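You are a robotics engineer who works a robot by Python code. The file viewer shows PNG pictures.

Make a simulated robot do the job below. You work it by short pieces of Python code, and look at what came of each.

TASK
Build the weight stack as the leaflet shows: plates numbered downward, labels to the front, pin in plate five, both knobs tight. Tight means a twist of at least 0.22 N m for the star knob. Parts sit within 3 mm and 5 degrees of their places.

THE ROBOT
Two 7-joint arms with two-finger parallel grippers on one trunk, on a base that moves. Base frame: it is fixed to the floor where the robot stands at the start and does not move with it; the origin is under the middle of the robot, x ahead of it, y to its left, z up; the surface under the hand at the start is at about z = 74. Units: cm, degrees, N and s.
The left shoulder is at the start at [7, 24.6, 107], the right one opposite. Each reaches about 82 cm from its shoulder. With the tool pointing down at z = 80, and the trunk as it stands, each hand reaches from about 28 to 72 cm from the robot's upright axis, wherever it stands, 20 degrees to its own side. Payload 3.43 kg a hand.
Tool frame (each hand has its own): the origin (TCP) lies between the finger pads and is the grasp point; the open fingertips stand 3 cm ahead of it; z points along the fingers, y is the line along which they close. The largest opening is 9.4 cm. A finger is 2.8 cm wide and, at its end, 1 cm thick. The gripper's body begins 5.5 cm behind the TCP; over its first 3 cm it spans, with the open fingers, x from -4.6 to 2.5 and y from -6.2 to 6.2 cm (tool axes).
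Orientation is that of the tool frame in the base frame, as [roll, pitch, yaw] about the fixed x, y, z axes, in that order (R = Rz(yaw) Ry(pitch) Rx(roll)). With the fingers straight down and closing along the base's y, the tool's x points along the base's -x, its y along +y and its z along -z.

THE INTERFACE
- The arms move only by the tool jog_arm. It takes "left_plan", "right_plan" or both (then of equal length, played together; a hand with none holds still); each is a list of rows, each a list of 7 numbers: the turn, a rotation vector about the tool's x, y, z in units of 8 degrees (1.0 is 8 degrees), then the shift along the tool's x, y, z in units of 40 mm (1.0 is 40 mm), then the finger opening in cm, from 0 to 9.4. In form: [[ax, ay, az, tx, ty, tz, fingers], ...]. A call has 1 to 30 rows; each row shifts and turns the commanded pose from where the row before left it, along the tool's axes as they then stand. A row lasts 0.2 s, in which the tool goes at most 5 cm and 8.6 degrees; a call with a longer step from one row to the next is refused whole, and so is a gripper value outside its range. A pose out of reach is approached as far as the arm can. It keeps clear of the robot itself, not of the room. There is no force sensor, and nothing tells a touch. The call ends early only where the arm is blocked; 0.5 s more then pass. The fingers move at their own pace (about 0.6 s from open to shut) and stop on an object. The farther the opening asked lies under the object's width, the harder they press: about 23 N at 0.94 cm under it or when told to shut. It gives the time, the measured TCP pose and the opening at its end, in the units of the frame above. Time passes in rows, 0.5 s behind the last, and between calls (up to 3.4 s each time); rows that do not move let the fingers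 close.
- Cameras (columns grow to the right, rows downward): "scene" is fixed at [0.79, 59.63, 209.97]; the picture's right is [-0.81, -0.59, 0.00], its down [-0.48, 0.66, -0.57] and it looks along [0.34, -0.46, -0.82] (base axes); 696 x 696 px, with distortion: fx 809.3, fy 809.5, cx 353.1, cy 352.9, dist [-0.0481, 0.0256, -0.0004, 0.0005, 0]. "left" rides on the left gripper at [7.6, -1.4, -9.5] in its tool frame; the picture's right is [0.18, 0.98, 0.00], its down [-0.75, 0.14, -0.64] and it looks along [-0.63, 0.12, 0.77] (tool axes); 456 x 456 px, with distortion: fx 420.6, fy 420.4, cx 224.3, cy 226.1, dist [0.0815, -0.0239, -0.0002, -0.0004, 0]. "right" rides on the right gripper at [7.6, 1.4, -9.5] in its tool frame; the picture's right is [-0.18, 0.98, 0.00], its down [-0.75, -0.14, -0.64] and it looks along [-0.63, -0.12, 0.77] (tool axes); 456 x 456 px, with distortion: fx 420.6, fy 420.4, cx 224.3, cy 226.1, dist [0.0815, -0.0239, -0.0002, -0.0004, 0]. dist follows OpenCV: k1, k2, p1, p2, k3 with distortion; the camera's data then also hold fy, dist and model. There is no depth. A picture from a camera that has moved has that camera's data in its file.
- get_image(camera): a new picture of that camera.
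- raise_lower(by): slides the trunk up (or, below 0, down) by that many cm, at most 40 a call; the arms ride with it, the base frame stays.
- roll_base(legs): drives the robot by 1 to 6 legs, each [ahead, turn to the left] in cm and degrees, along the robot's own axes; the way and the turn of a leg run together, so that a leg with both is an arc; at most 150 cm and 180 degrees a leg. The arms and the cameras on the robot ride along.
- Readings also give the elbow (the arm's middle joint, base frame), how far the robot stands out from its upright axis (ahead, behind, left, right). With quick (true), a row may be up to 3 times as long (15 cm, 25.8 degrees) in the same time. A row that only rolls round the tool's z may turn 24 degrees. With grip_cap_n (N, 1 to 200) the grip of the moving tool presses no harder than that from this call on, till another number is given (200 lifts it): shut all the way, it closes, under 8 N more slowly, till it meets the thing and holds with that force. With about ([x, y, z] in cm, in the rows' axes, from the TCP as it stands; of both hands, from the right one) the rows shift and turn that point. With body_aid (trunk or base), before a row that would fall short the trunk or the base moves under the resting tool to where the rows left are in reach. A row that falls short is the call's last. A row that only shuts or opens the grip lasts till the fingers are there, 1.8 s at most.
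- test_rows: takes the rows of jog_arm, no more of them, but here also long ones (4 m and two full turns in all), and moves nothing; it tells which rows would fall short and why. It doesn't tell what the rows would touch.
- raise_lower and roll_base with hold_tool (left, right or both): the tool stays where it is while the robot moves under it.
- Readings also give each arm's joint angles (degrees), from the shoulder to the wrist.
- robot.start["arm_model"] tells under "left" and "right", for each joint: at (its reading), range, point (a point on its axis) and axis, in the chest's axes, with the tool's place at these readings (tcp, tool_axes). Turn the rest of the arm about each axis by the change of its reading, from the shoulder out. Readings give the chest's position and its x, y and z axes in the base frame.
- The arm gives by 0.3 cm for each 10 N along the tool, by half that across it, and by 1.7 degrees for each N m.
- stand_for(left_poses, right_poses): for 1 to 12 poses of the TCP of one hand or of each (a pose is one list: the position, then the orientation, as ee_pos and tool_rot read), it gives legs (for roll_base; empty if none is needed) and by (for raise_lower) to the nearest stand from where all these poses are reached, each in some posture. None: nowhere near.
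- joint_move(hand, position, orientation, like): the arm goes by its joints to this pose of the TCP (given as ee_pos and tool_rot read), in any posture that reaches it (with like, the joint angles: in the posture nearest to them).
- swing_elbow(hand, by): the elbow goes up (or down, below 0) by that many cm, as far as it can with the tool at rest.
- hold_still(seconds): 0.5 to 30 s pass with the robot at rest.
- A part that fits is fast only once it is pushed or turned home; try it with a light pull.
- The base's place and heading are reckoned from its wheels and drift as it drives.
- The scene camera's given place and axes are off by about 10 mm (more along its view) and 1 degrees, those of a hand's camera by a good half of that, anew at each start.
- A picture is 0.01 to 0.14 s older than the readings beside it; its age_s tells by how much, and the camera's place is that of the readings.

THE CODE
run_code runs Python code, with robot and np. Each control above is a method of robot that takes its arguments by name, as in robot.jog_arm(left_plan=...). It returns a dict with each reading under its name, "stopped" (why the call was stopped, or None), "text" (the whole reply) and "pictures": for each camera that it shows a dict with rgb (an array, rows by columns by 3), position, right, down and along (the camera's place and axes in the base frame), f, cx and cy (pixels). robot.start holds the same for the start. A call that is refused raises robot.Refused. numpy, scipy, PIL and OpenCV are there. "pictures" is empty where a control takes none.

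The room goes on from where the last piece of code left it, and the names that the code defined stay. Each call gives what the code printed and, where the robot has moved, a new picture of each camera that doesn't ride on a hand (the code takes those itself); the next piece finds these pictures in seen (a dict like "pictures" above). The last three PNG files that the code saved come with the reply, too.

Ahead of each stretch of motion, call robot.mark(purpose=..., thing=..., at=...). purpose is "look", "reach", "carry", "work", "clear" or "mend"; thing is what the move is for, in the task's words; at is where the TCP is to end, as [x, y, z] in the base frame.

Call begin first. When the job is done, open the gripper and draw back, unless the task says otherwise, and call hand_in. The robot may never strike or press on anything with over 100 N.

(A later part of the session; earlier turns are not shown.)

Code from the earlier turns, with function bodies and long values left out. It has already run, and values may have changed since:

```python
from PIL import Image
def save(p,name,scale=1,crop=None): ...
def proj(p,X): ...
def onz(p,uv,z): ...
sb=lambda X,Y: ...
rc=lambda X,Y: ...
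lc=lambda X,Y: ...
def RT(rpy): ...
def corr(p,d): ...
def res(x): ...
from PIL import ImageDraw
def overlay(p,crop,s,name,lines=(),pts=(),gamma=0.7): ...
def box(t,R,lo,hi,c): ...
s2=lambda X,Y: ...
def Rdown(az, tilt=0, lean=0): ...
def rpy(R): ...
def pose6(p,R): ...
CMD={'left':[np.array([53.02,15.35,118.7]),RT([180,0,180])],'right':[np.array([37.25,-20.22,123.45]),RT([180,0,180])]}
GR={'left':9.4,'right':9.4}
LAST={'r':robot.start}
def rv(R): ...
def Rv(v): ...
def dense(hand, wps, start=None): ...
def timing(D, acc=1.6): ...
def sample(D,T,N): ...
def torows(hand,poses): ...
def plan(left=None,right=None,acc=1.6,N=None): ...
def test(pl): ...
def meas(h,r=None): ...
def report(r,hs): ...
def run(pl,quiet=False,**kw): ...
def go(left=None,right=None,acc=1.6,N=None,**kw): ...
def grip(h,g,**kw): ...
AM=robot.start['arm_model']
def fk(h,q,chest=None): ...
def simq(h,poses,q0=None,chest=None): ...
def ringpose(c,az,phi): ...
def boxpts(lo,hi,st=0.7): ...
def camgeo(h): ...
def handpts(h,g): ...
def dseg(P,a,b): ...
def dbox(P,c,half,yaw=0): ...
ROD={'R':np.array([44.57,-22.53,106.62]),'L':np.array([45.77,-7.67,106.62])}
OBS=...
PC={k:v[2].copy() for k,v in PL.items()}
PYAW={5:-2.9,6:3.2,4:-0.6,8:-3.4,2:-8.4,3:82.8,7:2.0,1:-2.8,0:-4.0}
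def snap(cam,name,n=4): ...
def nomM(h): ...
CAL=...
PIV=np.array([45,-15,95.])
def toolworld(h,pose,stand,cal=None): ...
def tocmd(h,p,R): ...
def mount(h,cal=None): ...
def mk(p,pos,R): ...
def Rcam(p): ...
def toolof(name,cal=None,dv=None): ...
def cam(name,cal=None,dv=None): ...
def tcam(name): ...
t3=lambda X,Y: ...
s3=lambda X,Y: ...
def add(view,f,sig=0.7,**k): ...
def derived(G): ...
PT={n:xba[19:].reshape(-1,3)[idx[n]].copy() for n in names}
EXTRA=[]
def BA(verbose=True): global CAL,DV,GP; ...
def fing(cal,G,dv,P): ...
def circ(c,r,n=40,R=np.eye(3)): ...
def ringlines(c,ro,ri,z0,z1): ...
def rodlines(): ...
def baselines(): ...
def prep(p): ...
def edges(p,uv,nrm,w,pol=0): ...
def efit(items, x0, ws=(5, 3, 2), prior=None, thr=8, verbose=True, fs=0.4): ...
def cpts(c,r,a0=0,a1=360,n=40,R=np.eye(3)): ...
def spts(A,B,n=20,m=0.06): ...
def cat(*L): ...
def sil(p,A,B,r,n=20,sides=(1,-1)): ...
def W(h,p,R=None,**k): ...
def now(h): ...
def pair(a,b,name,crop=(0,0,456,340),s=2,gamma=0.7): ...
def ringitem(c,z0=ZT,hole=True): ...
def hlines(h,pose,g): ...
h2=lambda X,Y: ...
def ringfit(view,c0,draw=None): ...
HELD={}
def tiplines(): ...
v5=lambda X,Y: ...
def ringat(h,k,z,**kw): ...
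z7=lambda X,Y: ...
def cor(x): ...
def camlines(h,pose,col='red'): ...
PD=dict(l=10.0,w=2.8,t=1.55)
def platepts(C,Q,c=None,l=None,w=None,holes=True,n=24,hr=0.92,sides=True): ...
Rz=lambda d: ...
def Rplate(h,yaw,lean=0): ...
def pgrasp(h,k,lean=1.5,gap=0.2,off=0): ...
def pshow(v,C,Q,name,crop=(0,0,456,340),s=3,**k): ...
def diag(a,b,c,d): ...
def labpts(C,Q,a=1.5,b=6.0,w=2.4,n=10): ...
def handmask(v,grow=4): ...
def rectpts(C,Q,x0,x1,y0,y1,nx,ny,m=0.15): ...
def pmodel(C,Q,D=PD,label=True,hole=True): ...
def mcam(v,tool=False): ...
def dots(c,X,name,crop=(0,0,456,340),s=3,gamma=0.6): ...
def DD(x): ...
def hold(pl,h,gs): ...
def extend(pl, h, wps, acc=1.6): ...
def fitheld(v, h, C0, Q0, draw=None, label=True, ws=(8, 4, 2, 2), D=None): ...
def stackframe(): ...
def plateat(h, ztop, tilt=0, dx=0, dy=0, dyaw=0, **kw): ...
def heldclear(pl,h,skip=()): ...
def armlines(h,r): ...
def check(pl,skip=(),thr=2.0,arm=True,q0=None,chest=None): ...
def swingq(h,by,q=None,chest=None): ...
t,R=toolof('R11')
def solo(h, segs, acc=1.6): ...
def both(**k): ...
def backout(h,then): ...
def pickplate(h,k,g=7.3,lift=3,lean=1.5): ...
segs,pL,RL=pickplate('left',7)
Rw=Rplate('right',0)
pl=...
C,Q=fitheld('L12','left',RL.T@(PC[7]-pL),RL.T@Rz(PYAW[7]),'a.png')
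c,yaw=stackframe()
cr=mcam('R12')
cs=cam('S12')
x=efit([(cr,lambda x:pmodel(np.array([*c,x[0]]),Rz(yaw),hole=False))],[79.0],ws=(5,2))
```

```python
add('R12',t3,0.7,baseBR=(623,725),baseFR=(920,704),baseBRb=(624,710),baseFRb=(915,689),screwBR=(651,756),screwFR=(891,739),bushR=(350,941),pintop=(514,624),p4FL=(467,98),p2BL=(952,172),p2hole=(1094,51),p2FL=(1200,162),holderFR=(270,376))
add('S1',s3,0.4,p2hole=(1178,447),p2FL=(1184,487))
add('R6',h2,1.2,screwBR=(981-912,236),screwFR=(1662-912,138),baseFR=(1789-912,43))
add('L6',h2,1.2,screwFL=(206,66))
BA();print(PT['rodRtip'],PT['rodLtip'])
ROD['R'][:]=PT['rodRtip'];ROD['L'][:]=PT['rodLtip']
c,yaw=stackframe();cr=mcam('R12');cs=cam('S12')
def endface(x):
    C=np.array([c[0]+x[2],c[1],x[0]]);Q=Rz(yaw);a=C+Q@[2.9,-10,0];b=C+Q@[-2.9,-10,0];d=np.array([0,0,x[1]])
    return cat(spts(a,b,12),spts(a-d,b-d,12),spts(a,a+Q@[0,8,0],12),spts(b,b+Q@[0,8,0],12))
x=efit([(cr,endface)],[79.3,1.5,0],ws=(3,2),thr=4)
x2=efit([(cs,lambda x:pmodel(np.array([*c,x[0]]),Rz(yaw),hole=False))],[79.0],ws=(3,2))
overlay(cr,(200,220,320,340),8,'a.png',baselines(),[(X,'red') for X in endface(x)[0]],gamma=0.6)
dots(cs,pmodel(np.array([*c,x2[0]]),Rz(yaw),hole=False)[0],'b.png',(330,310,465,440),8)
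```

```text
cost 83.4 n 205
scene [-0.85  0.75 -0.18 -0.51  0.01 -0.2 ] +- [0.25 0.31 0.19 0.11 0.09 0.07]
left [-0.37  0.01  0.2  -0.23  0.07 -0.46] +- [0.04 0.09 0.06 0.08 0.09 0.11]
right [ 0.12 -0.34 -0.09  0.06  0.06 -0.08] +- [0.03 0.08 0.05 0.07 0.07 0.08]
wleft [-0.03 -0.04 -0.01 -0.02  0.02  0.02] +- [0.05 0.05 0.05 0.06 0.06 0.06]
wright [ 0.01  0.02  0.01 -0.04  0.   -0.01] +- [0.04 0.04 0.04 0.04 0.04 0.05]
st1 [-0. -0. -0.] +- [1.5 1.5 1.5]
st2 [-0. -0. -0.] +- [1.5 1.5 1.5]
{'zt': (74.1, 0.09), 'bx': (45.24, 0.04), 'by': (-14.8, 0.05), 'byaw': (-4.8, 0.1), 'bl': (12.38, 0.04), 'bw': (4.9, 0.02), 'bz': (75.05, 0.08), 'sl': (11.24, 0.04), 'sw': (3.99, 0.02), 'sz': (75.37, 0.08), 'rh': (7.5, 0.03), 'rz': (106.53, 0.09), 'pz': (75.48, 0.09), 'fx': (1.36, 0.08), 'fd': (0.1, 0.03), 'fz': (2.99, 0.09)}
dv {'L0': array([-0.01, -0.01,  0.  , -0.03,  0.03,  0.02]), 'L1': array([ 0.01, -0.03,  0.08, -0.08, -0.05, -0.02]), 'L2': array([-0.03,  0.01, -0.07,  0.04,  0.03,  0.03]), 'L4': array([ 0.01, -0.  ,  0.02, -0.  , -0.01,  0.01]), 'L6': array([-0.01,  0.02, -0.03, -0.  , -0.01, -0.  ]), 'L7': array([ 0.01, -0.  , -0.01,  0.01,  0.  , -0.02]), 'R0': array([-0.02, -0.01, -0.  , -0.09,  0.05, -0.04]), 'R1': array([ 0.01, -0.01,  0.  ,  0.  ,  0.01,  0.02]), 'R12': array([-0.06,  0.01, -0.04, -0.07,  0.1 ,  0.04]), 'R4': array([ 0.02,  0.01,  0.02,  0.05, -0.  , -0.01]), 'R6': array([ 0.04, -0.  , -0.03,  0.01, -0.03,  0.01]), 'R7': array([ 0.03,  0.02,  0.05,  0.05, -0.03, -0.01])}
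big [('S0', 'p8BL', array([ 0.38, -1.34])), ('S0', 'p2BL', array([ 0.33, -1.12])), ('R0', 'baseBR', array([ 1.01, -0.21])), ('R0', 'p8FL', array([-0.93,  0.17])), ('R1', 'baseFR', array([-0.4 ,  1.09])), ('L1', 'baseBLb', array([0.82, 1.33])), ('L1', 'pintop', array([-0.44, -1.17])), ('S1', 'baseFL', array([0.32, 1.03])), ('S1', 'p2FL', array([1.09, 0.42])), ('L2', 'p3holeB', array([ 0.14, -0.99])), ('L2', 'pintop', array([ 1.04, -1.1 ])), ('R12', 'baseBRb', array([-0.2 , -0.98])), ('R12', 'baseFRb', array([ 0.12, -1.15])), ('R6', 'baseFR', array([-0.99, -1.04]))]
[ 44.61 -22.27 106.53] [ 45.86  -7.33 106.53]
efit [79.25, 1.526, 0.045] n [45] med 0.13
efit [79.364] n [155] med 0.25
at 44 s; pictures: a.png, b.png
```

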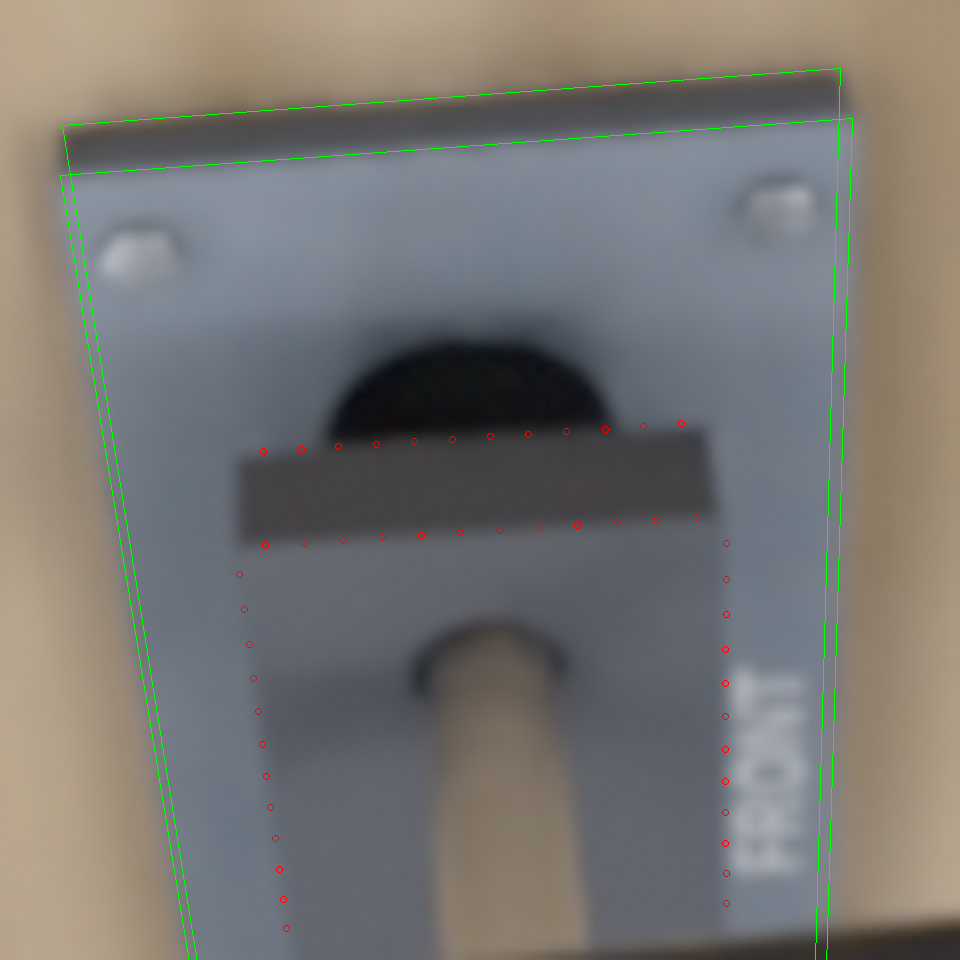

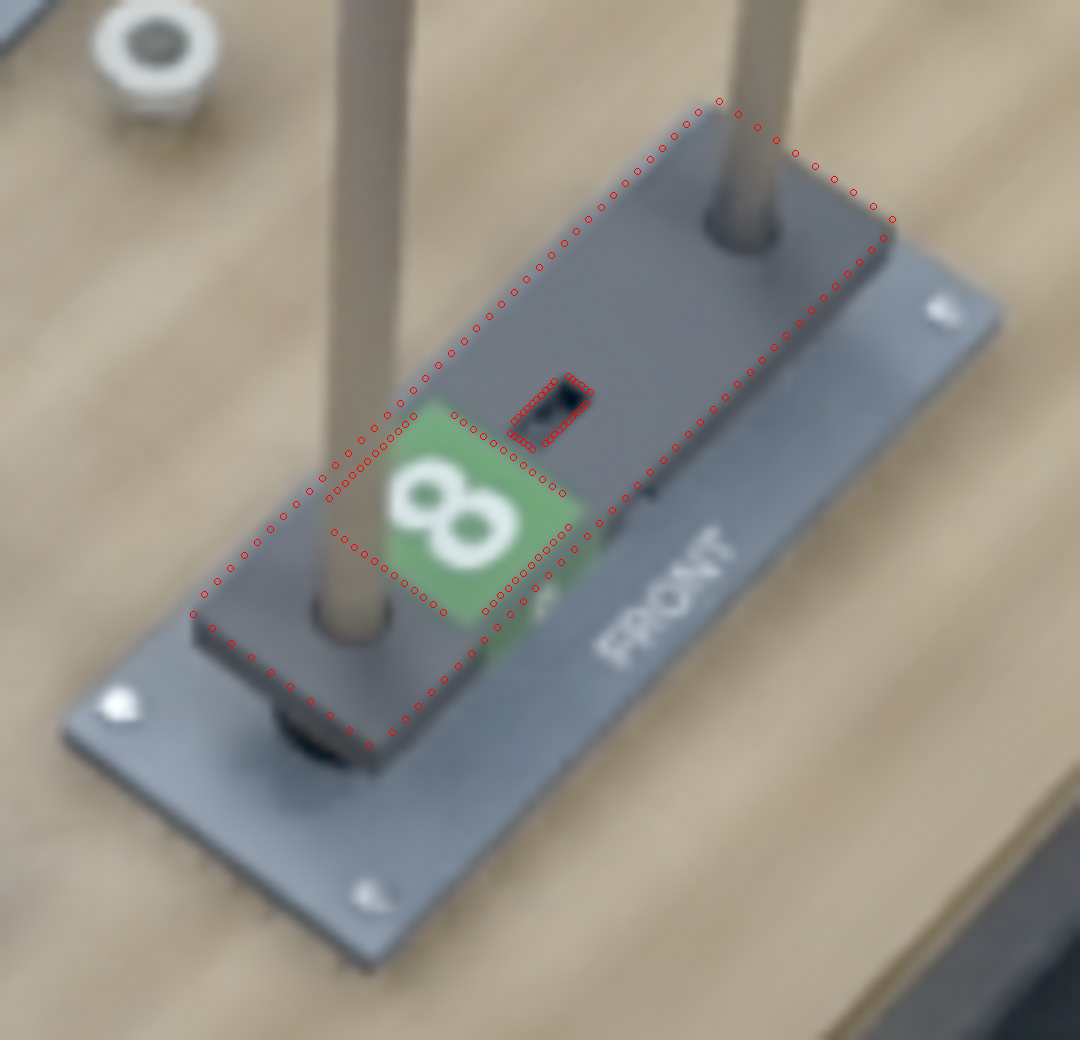

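```python
ZS=79.15
def fitheld(v,h,C0,Q0,draw=None,label=True,ws=(8,4,2,2),D=None):
    c=mcam(v,True);f=lambda x:pmodel(x[:3],Q0@Rv(np.radians(x[3:6])),D or PD,label=label)
    x=efit([(c,f)],[*C0,0,0,0],ws=ws,prior=lambda x:[x[3]/0.15])
    if draw: dots(c,f(x)[0],draw,s=2)
    return x[:3],Q0@Rv(np.radians(x[3:6]))
HELD['left']=fitheld('L12','left',RL.T@(PC[7]-pL),RL.T@Rz(PYAW[7]))
def stackobs():
    c,yaw=stackframe();OBS['stack']=lambda P:dbox(P,np.array([*c,(ZS+74)/2]),np.array([2.9,10,(ZS-74)/2]),yaw)
stackobs()
def carry(h,via=None):
    s=-1 if h=='right' else 1;p0=now(h)[0]
    return (via or [W(h,p0+[0,-3*s,12],b=8,v=3.8)])+[plateat(h,111.5,dy=21*s,dx=0,b=8,v=3.8),plateat(h,110.2,dy=3*s,b=2,v=3.2),plateat(h,109.0,v=2)]
def descend(h,tilt=5):
    z=ZS+1.5+0.26
    return [plateat(h,107.6,v=1.2,b=0.3),plateat(h,103.5,v=0.9,b=0.5),plateat(h,99,tilt,v=1.6,b=0.5),plateat(h,max(93,z+3),tilt,v=1.5,b=0.5),plateat(h,z+1.5,tilt,v=2.4,b=0.5),plateat(h,z,tilt,v=0.8)]
pl={'left':solo('left',[carry('left')],acc=1.0)};heldclear(pl,'left');check(pl)
pl2={'left':solo('left',[carry('left'),descend('left')],acc=1.0)};check(pl2,thr=3);test(pl2);
```

```text
efit [-0.029, 0.026, 1.947, 0.387, -0.865, -0.03] n [95] med 0.19
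held part near: {'rodL': (0.87, 20), 'rodR': (0.87, 20)}
left 21 rows; near: {}
  q end [ 142.08  -21.96   53.2    48.22   17.66 -111.49   -5.04] elbow [ 24.41  11.65 125.92] max ik err 0.01
left 41 rows; near: {('body', 'rodR'): (2.24, 30), ('cam', 'rodL'): (0.57, 36), ('wrist', 'rodR'): (2.04, 37), ('wrist', 'rodL'): (1.65, 40), ('fore', 'rodL'): (1.36, 40), ('finger', 'stack'): (0.45, 40)}
  q end [122.39 -22.81  47.19  74.25 -24.8  -61.71  -8.25] elbow [ 29.96  11.44 118.67] max ik err 0.02
41 rows: every row is in reach
at 44 s; pictures: scene
```

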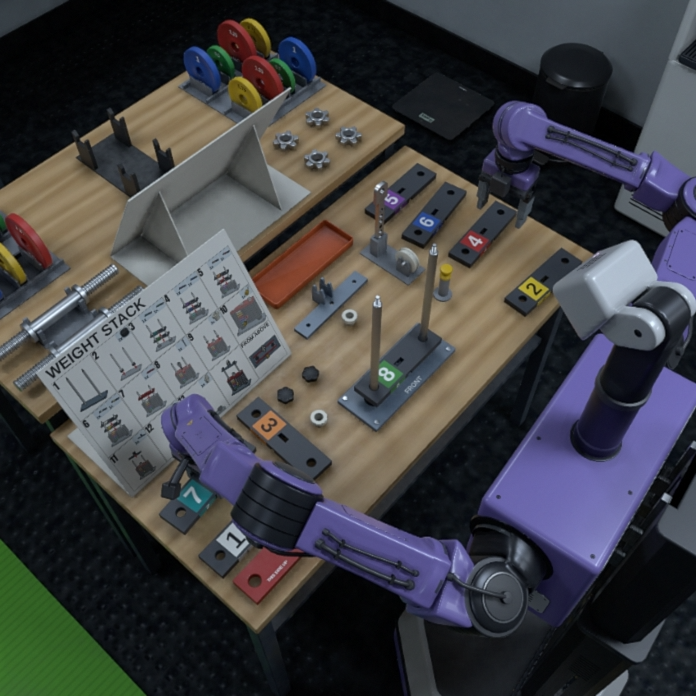

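```python
robot.mark(purpose='carry',thing='plate 7',at=plateat('left',ZS+1.76,5)['p'].tolist())
r=run(pl)
L13=snap('left','L13');S13=snap('scene','S13')
C,Q=fitheld('L13','left',*HELD['left'],'a.png');print(C-HELD['left'][0],np.degrees(rv(HELD['left'][1].T@Q)))
c=cam('S13');t,R=toolof('L13');Cw=t+R@C;Qw=R@Q
overlay(c,(320,170,480,350),6,'b.png',[(circ(Cw+Qw@[0,s*7.47,0],0.9),'red') for s in(1,-1)]+[([Cw+Qw@[a*2.91,b*10,0] for a,b in((1,1),(1,-1),(-1,-1),(-1,1),(1,1))],'red')],gamma=0.6)
pl={'left':solo('left',[descend('left')])};check(pl,thr=3)
```

```text
left pos [ 45.15 -14.8  111.15] err [-0.06 -0.09  0.19] rot err [-0.33 -0.02 -0.01] w 5.81 elbow [28.31, 13.87, 123.27] q [129.5, -16.0, 76.9, 48.7, -5.2, -120.3, 9.7]
clock 50.1 stopped None chest [0.06, -0.03, 106.54]
efit [-0.048, 0.024, 1.982, 0.004, -0.172, -0.006] n [93] med 0.2
[-0.02 -0.    0.04] [ 0.   -0.17 -0.01]
left 20 rows; near: {('body', 'rodR'): (2.24, 9), ('cam', 'rodL'): (0.57, 15), ('wrist', 'rodL'): (1.65, 19), ('wrist', 'rodR'): (2.04, 16), ('fore', 'rodL'): (0.32, 19), ('finger', 'stack'): (0.45, 19)}
  q end [109.49 -13.82  61.22  74.4  -45.1  -74.65   5.21] elbow [ 33.44  15.16 114.39] max ik err 0.02
at 50 s; pictures: scene, a.png, b.png
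```

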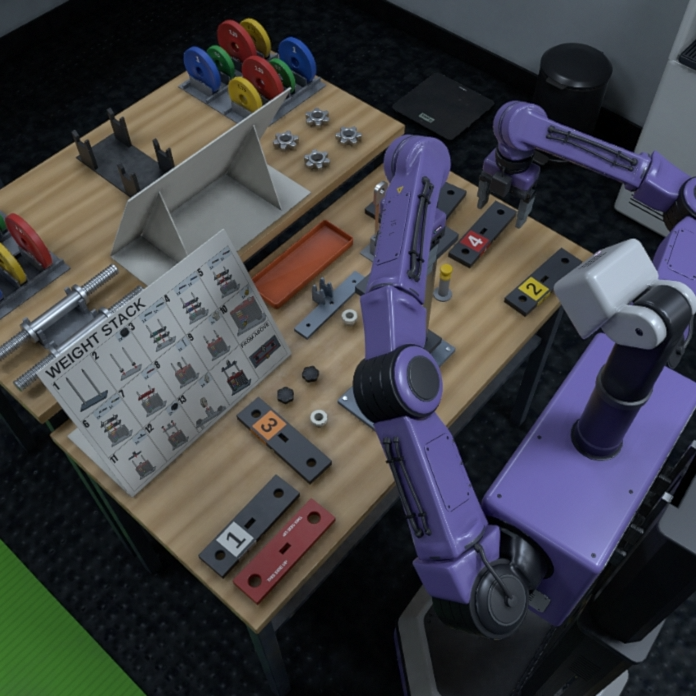

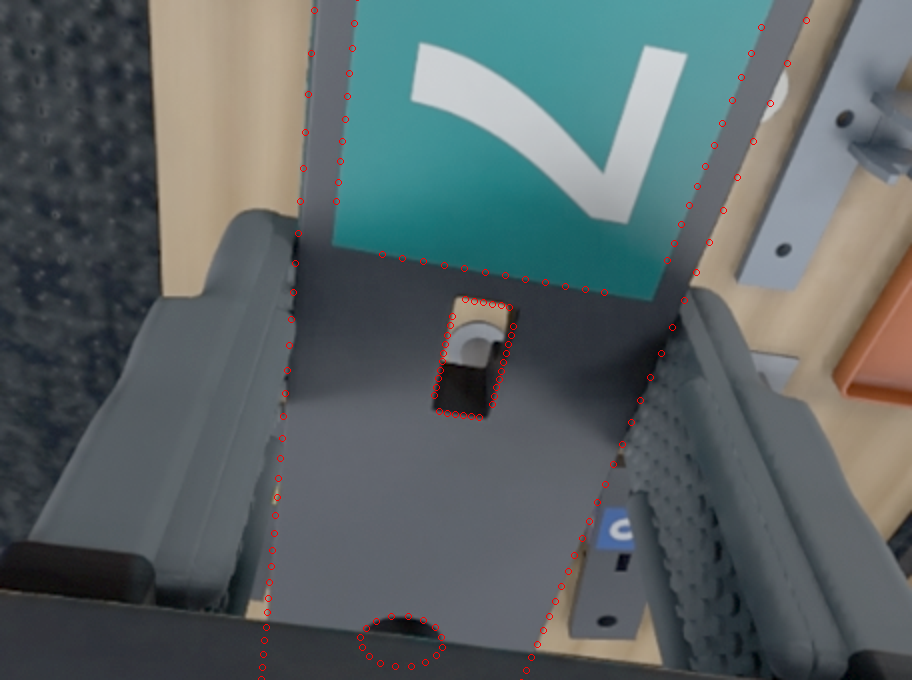

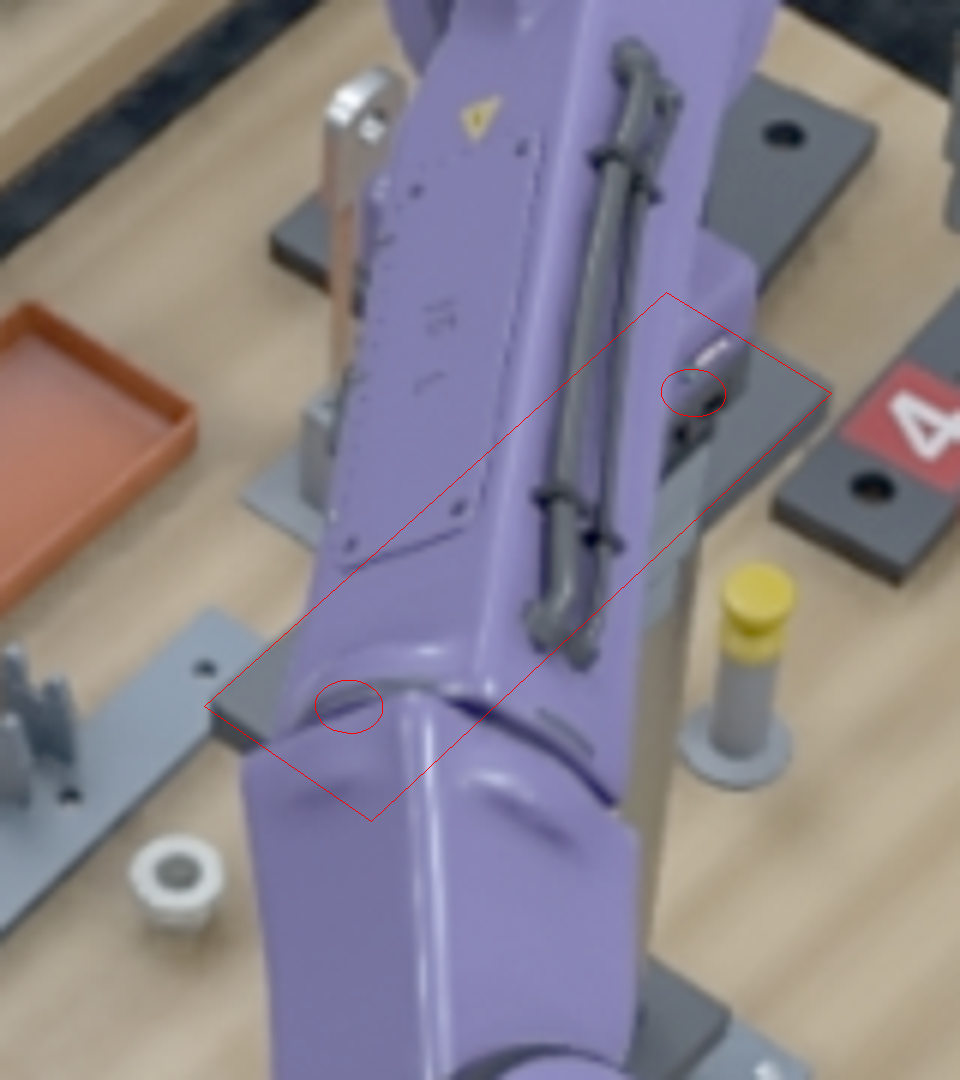

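```python
HELD['left']=(0.5*(C+np.array([0.03,0.02,1.88])),Q)
rg0=[list(x) for x in AM['left']['range']]
AM['left']['range'][1][0]=-16.5
pl={'left':solo('left',[descend('left')])}
ch=np.array(LAST['r']['chest position'])
for up in (0,6,10,14):
    q=np.array(LAST['r']['left_joint angles'],float)
    for u in np.linspace(0,up,8): q=simq('left',[(*CMD['left'],0)],q,ch+[0,0,u])[0][0]
    print(up,q);check(pl,thr=4,q0=q,chest=ch+[0,0,up],skip=('stack','rodR'))
```

```text
0 [ 129.36  -16.14   76.73   48.48   -5.14 -120.58    9.7 ]
left 20 rows; near: {('cam', 'rodL'): (0.53, 19), ('wrist', 'rodL'): (1.64, 19), ('fore', 'rodL'): (0.27, 19)}
  q end [109.38 -13.87  61.25  74.17 -44.9  -74.8    5.07] elbow [ 33.45  15.14 114.33] max ik err 0.01
6 [ 125.52  -12.85   74.83   59.06  -14.23 -108.74    7.24]
left 20 rows; near: {('cam', 'rodL'): (0.53, 19), ('wrist', 'rodL'): (1.64, 19), ('fore', 'rodL'): (0.25, 19)}
  q end [102.75 -16.5   56.63  71.06 -50.3  -69.14   4.  ] elbow [ 33.8   14.01 116.94] max ik err 0.01
10 [ 122.65  -11.87   73.11   63.72  -19.51 -102.22    6.08]
left 20 rows; near: {('cam', 'rodL'): (0.53, 19), ('wrist', 'rodL'): (1.64, 19), ('fore', 'rodL'): (0.14, 18)}
  q end [ 94.62 -16.45  57.36  67.54 -57.87 -69.5    5.06] elbow [ 34.15  14.01 117.14] max ik err 0.01
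14 [119.58 -11.56  71.1   67.01 -24.42 -96.38   5.09]
left 20 rows; near: {('cam', 'rodL'): (0.53, 19), ('wrist', 'rodL'): (1.64, 19), ('fore', 'rodL'): (0.16, 18)}
  q end [ 85.98 -16.5   58.83  62.7  -65.43 -70.32   4.99] elbow [ 33.92  13.95 117.13] max ik err 0.01
at 50 s; pictures: none, as the robot has not moved
```

```python
AM['left']['range'][1][0]=-23.0
h='left'
r=run({h:solo(h,[descend(h)[:4]+[plateat(h,87,5,v=2.2)]])})
L14=snap('left','L14');R14=snap('right','R14')
C,Q=fitheld('L14','left',*HELD['left']);print(C-HELD['left'][0],np.degrees(rv(HELD['left'][1].T@Q)));pair(L14,R14,'a.png')
pl={h:solo(h,[descend(h)[-2:]])}
for by in (0,2,3,4):
    q=swingq(h,by) if by else None;print(by,q);check(pl,q0=q,thr=4,skip=('stack','rodR'))
```

```text
left pos [ 44.98 -14.75  89.21] err [-0.02 -0.04  0.28] rot err [-0.22  0.1   0.01] w 5.81 elbow [32.57, 16.27, 117.8] q [116.5, -11.6, 65.0, 75.6, -37.6, -80.3, 5.1]
clock 53.8 stopped None chest [0.2, -0.15, 106.55]
efit [-0.047, 0.027, 1.997, 0.117, 0.146, 0.018] n [96] med 0.2
[-0.04  0.    0.07] [0.12 0.15 0.02]
0 None
left 5 rows; near: {('wrist', 'rodL'): (1.64, 4), ('cam', 'rodL'): (0.53, 4), ('fore', 'rodL'): (0.29, 4)}
  q end [110.45 -14.1   60.28  74.81 -43.95 -73.62   4.56] elbow [ 33.43  14.93 114.78] max ik err 0.01
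2 [122.26 -14.58  58.92  75.6  -30.22 -74.57  -0.34]
left 5 rows; near: {('wrist', 'rodL'): (1.64, 4), ('cam', 'rodL'): (0.53, 4), ('fore', 'rodL'): (0.7, 4)}
  q end [116.18 -17.66  54.12  74.81 -35.92 -67.56  -0.82] elbow [ 32.06  13.41 116.86] max ik err 0.01
3 [125.35 -16.5   55.64  75.6  -25.65 -71.72  -3.65]
left 5 rows; near: {('wrist', 'rodL'): (1.64, 4), ('cam', 'rodL'): (0.53, 4), ('fore', 'rodL'): (0.97, 4)}
  q end [119.23 -19.87  50.81  74.81 -30.94 -64.55  -4.17] elbow [ 31.18  12.48 117.85] max ik err 0.01
4 [129.02 -19.06  51.74  75.6  -19.59 -68.62  -7.93]
left 5 rows; near: {('wrist', 'rodL'): (1.64, 4), ('cam', 'rodL'): (0.53, 4), ('fore', 'rodL'): (1.32, 4)}
  q end [122.78 -22.77  46.93  74.81 -24.35 -61.28  -8.59] elbow [ 30.02  11.28 118.87] max ik err 0.01
at 54 s; pictures: scene, a.png
```

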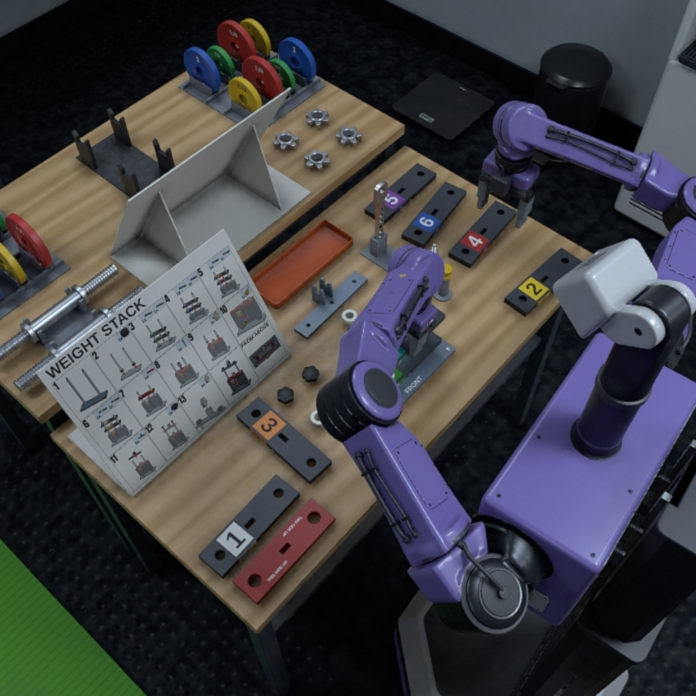

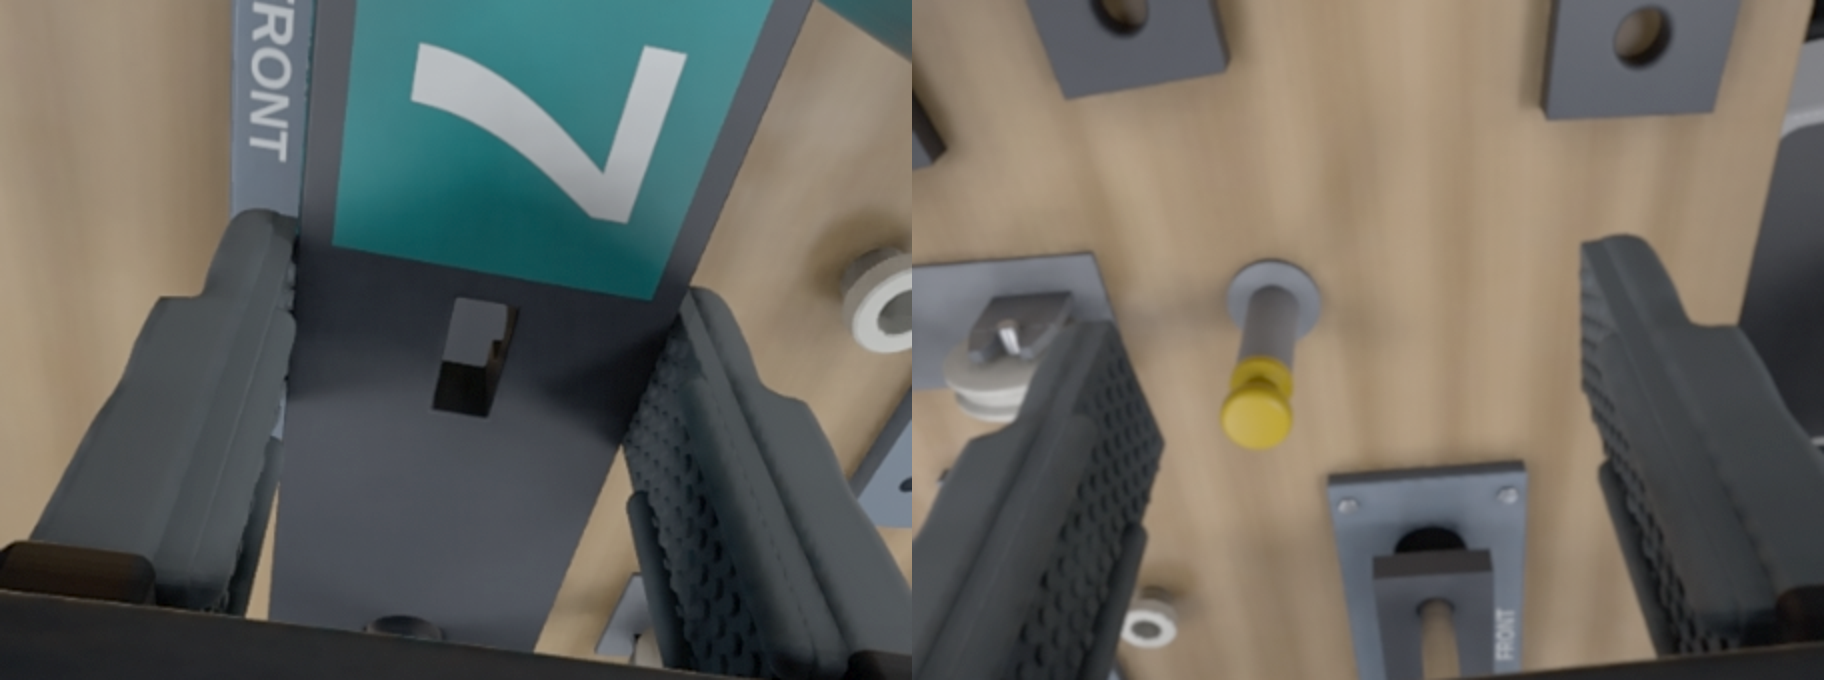

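```python
def fkerr(h): 
    r=LAST['r'];p,R,_,_=fk(h,r[h+'_joint angles'],r['chest position']);return p-CMD[h][0]
print(fkerr(h))
r=robot.swing_elbow(hand=h,by=3.5);LAST['r']=r;report(r,[h]);print(fkerr(h))
r=run({h:solo(h,[[plateat(h,ZS+3.3,5,v=1.6,b=0.5),plateat(h,ZS+1.76,5,v=0.8)]])});print(fkerr(h))
L15=snap('left','L15');R15=snap('right','R15')
C,Q=fitheld('L15','left',*HELD['left']);print(C-HELD['left'][0],np.degrees(rv(HELD['left'][1].T@Q)))
save(R15,'a.png',7,(200,220,320,340))
```

```text
[ 0.05 -0.01  0.35]
left pos [ 45.01 -14.65  89.18] err [0.01 0.06 0.25] rot err [-0.31  0.21  0.01] w 5.81 elbow [31.78, 15.35, 118.73] q [119.7, -13.1, 61.7, 75.6, -33.7, -77.2, 2.2]
clock 55.2 stopped None chest [0.26, -0.13, 106.47]
[0.14 0.04 0.33]
left pos [ 45.04 -14.64  83.  ] err [0.04 0.07 0.16] rot err [-0.09  0.39  0.11] w 5.76 elbow [32.19, 14.06, 116.26] q [114.3, -16.0, 56.5, 74.7, -38.3, -69.9, 0.7]
clock 56.7 stopped None chest [0.21, -0.14, 106.47]
[0.08 0.04 0.21]
efit [-0.046, 0.039, 1.993, 0.369, 0.39, 0.018] n [93] med 0.18
[-0.04  0.02  0.06] [0.37 0.39 0.02]
at 57 s; pictures: scene, a.png
```

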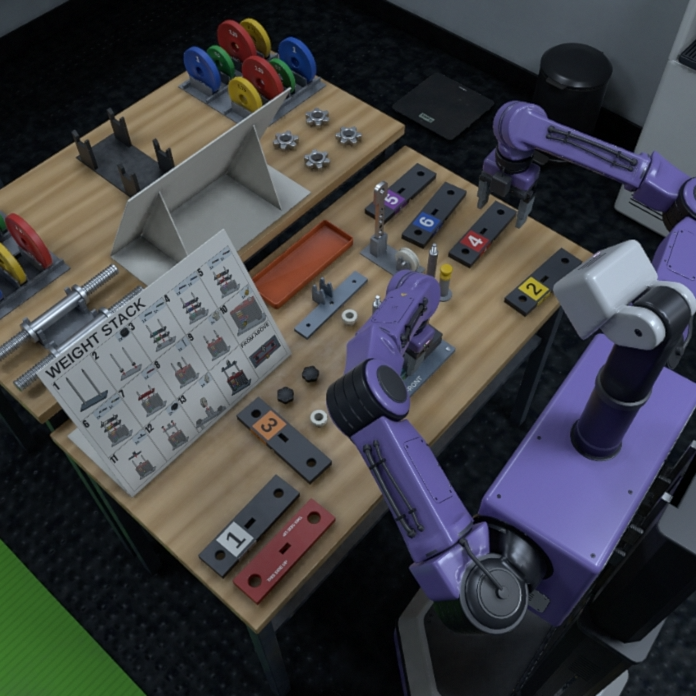

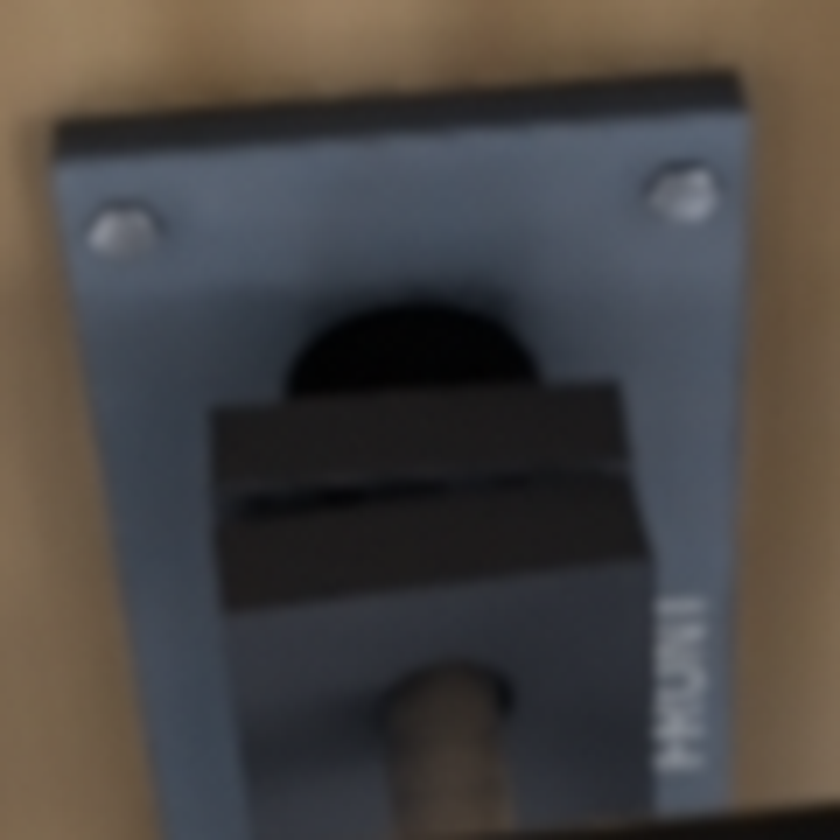

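```python
ZS+=1.5;stackobs();PYAW[3]=-97.44
Rl=Rplate('left',-15)
pl={'left':solo('left',backout('left',[W('left',[33,8,94],Rplate('left',-8),b=6),W('left',[33,38,98],Rl)]))}
check(pl,thr=1.8)
robot.mark(purpose='clear',thing='plate 7',at=[33,38,98])
rr=robot.test_rows(left_plan=torows('left',pl['left']));print(rr['text'])
if 'every row' in rr['text']:
    r=run(pl);R16=snap('right','R16');S16=snap('scene','S16');save(R16,'a.png',6,(200,220,320,340))
    c,yaw=stackframe();x=efit([(mcam('R16'),endface)],[ZS,1.5,0],ws=(3,2),thr=4);print(r['stands out'],r['robot x, y, heading'])
```

```text
left 21 rows; near: {('wrist', 'rodL'): (1.64, 1), ('cam', 'rodL'): (0.53, 0), ('fore', 'rodL'): (0.55, 1), ('finger', 'stack'): (0.84, 1)}
  q end [ 159.55  103.6    46.41  132.08  -11.11 -160.85    2.53] elbow [  7.46  53.13 101.34] max ik err 0.02
every row is in reach
left pos [33.07 38.15 97.85] err [ 0.02  0.1  -0.18] rot err [-0.25  0.29 -0.18] w 7.59 elbow [6.63, 53.48, 102.43] q [150.3, 102.3, 53.8, 132.1, -18.0, -152.4, -5.7]
clock 62.3 stopped None chest [-0.01, 0.01, 106.84]
efit [80.996, 1.807, 0.282] n [37] med 0.15
[49.7, 27.2, 60.5, 59.4] [-0.02, -0.19, 0.2]
at 62 s; pictures: scene, a.png
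```

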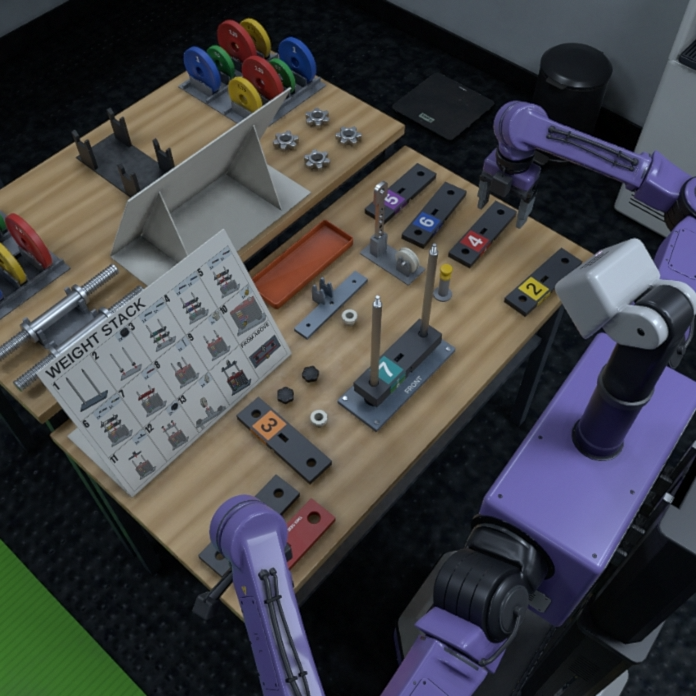

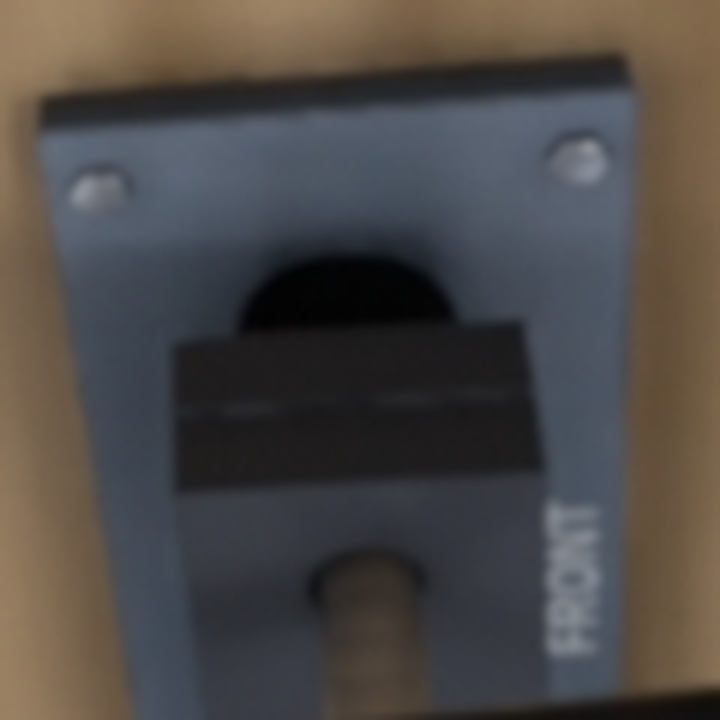

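```python
legs=[[2,-46],[10,0],[2,46]]
def basepath(legs):
    x=y=th=0;out=[]
    for d,t in legs:
        for i in range(20):
            th2=th+np.radians(t)/20;x+=d/20*np.cos((th+th2)/2);y+=d/20*np.sin((th+th2)/2);th=th2;out.append((x,y,th))
    return out
def sweep(legs):
    r=LAST['r'];x0,y0,h0=r['robot x, y, heading'];O=np.array([x0,y0,0]);best={}
    for h in('left','right'):
        p,R,pts,_=fk(h,r[h+'_joint angles']);u=np.linspace(0,1,15)[:,None]
        parts={'hand':(np.concatenate(list(handpts(h,GR[h]).values()))@R.T+p,0),'fore':(pts[5]+u*(pts[3]-pts[5]),4.5),'upper':(pts[1]+u*(pts[3]-pts[1]),6.5)}
        for x,y,th in basepath(legs):
            for k,(P,rad) in parts.items():
                Pw=(P-O)@Rv([0,0,th]).T+O+Rz(h0)@[x,y,0]
                for on,f in OBS.items():
                    d=f(Pw).min()-rad
                    if d<best.get((h,k,on),10): best[(h,k,on)]=round(float(d),1)
    print(best,basepath(legs)[-1]);return min(best.values(),default=10)
if sweep(legs)>3:
    before=LAST['r']
    robot.mark(purpose='reach',thing='plate 6',at=[63,-55.6,77.3])
    r=robot.roll_base(legs=legs);LAST['r']=r;print(r['text'])
```

```text
{('left', 'hand', 'rodL'): 5.4} (np.float64(10.530749097893752), np.float64(-8.714785949973955), np.float64(5.551115123125783e-17))
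clock: 67.9
left_ee_pos: [44.64, 28.26, 97.93]
left_tool_rot: [180.0, 0.3, 73.2]
left_width: 7.59
left_joint angles: [150.2, 102.2, 53.9, 132.0, -18.0, -152.3, -5.8]
left_elbow: [18.63, 44.31, 102.7]
right_ee_pos: [52.91, -57.4, 96.85]
right_tool_rot: [-180.0, 0.2, -91.8]
right_width: 7.55
right_joint angles: [154.3, 84.1, 36.6, 101.9, -39.5, -123.2, -31.6]
right_elbow: [20.16, -62.33, 110.07]
trunk travel left (down, up): [-64.8, 19.2]
robot x, y, heading: [10.69, -8.79, -1.9]
stands out: [49.7, 27.2, 60.5, 59.4]
chest position: [10.65, -8.97, 106.84]
chest axes: [[0.9995, -0.0307, 0.0001], [0.0307, 0.9995, 0.0001], [-0.0001, -0.0001, 1.0]]
at 68 s; pictures: scene
```

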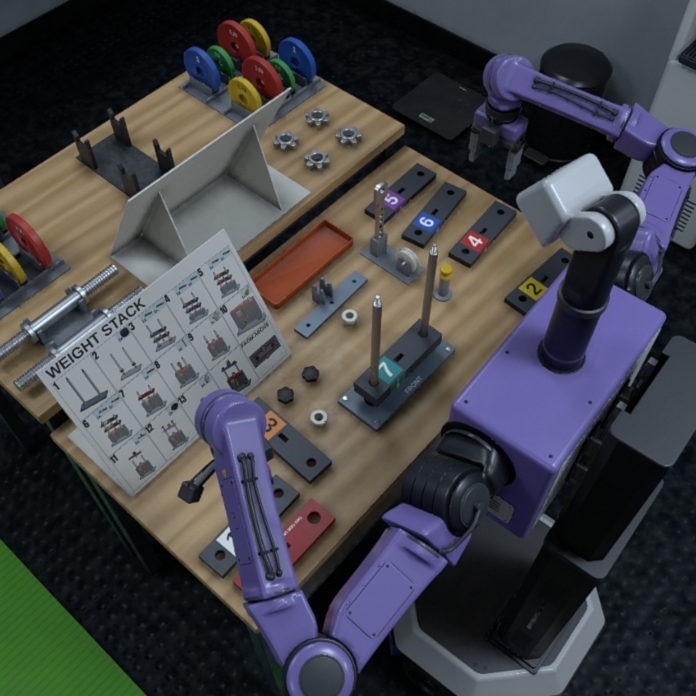

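```python
_fk0=fk
def fk(h,q,chest=None):
    ch=np.array(chest if chest is not None else LAST['r']['chest position']);A=Rz(HEAD)
    p,R,pts,axs=_fk0(h,q,np.zeros(3));return A@p+ch,A@R,pts@A.T+ch,axs@A.T
HEAD=-1.76
for h in CMD: CMD[h]=[Rz(HEAD)@CMD[h][0]+[10.6,-8.93,0],Rz(HEAD)@CMD[h][1]]
report(LAST['r'],['left','right']);print(fkerr('left'),fkerr('right'))
STAND=1
for s_ in (1,2):
    for h in CMD: CAL['w%s%d'%(h,s_)]=np.zeros(6)
def wtrans(h,stand,cal):
    w=cal['w'+h+(str(stand) if stand else '')];Q=Rv(np.radians(w[3:]));t=w[:3].copy()
    if stand:
        s=cal['st%d'%stand];A=Rz(s[2]);Q=A@Q;t=A@t+[s[0],s[1],0]
    return Q,t
def toolworld(h,pose,stand,cal=None):
    Q,t=wtrans(h,stand,cal or CAL);return PIV+Q@(pose[0]-PIV)+t,Q@pose[1]
def tocmd(h,p,R):
    Q,t=wtrans(h,STAND,CAL);return PIV+Q.T@(p-PIV-t),Q.T@R
EXTRA.append(lambda cal,G,dv,P:np.concatenate([(cal['w%s%d'%(h,s)]-cal['w'+h])/np.array([.07,.07,.05,.06,.06,.08]) for h in('left','right') for s in(1,2)]))
R17=snap('right','R17');L17=snap('left','L17');S17=snap('scene','S17')
def showpts(v,name,s=3,crop=(0,0,456,340),gamma=0.6):
    c=cam(v);a=(255*(c['rgb']/255.)**gamma).astype(np.uint8);im=Image.fromarray(a).crop(crop);im=im.resize((im.width*s,im.height*s),Image.BICUBIC);d=ImageDraw.Draw(im)
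    for n,X in PT.items():
        Xc=(X-c['position'])@c['R']
        if Xc[2]>3 and np.hypot(*Xc[:2])/Xc[2]<0.85:
            u,w=(proj(c,X)-crop[:2]+0.5)*s;d.ellipse([u-2,w-2,u+2,w+2],fill='red');d.text((u+5,w-5),n,fill='cyan')
    im.save(name)
showpts('R17','a.png');showpts('L17','b.png')
```

```text
left pos [44.64 28.26 97.93] err [-0.16  0.18 -0.1 ] rot err [-0.3   0.11 -0.02] w 7.59 elbow [18.63, 44.31, 102.7] q [150.2, 102.2, 53.9, 132.0, -18.0, -152.3, -5.8]
right pos [ 52.91 -57.4   96.85] err [-0.22 -0.13 -0.13] rot err [ 0.18  0.01 -0.04] w 7.55 elbow [20.16, -62.33, 110.07] q [154.3, 84.1, 36.6, 101.9, -39.5, -123.2, -31.6]
clock 67.9 stopped None chest [10.65, -8.97, 106.84]
[-0.03  0.13 -0.09] [-0.2  -0.16 -0.05]
at 68 s; pictures: a.png, b.png
```

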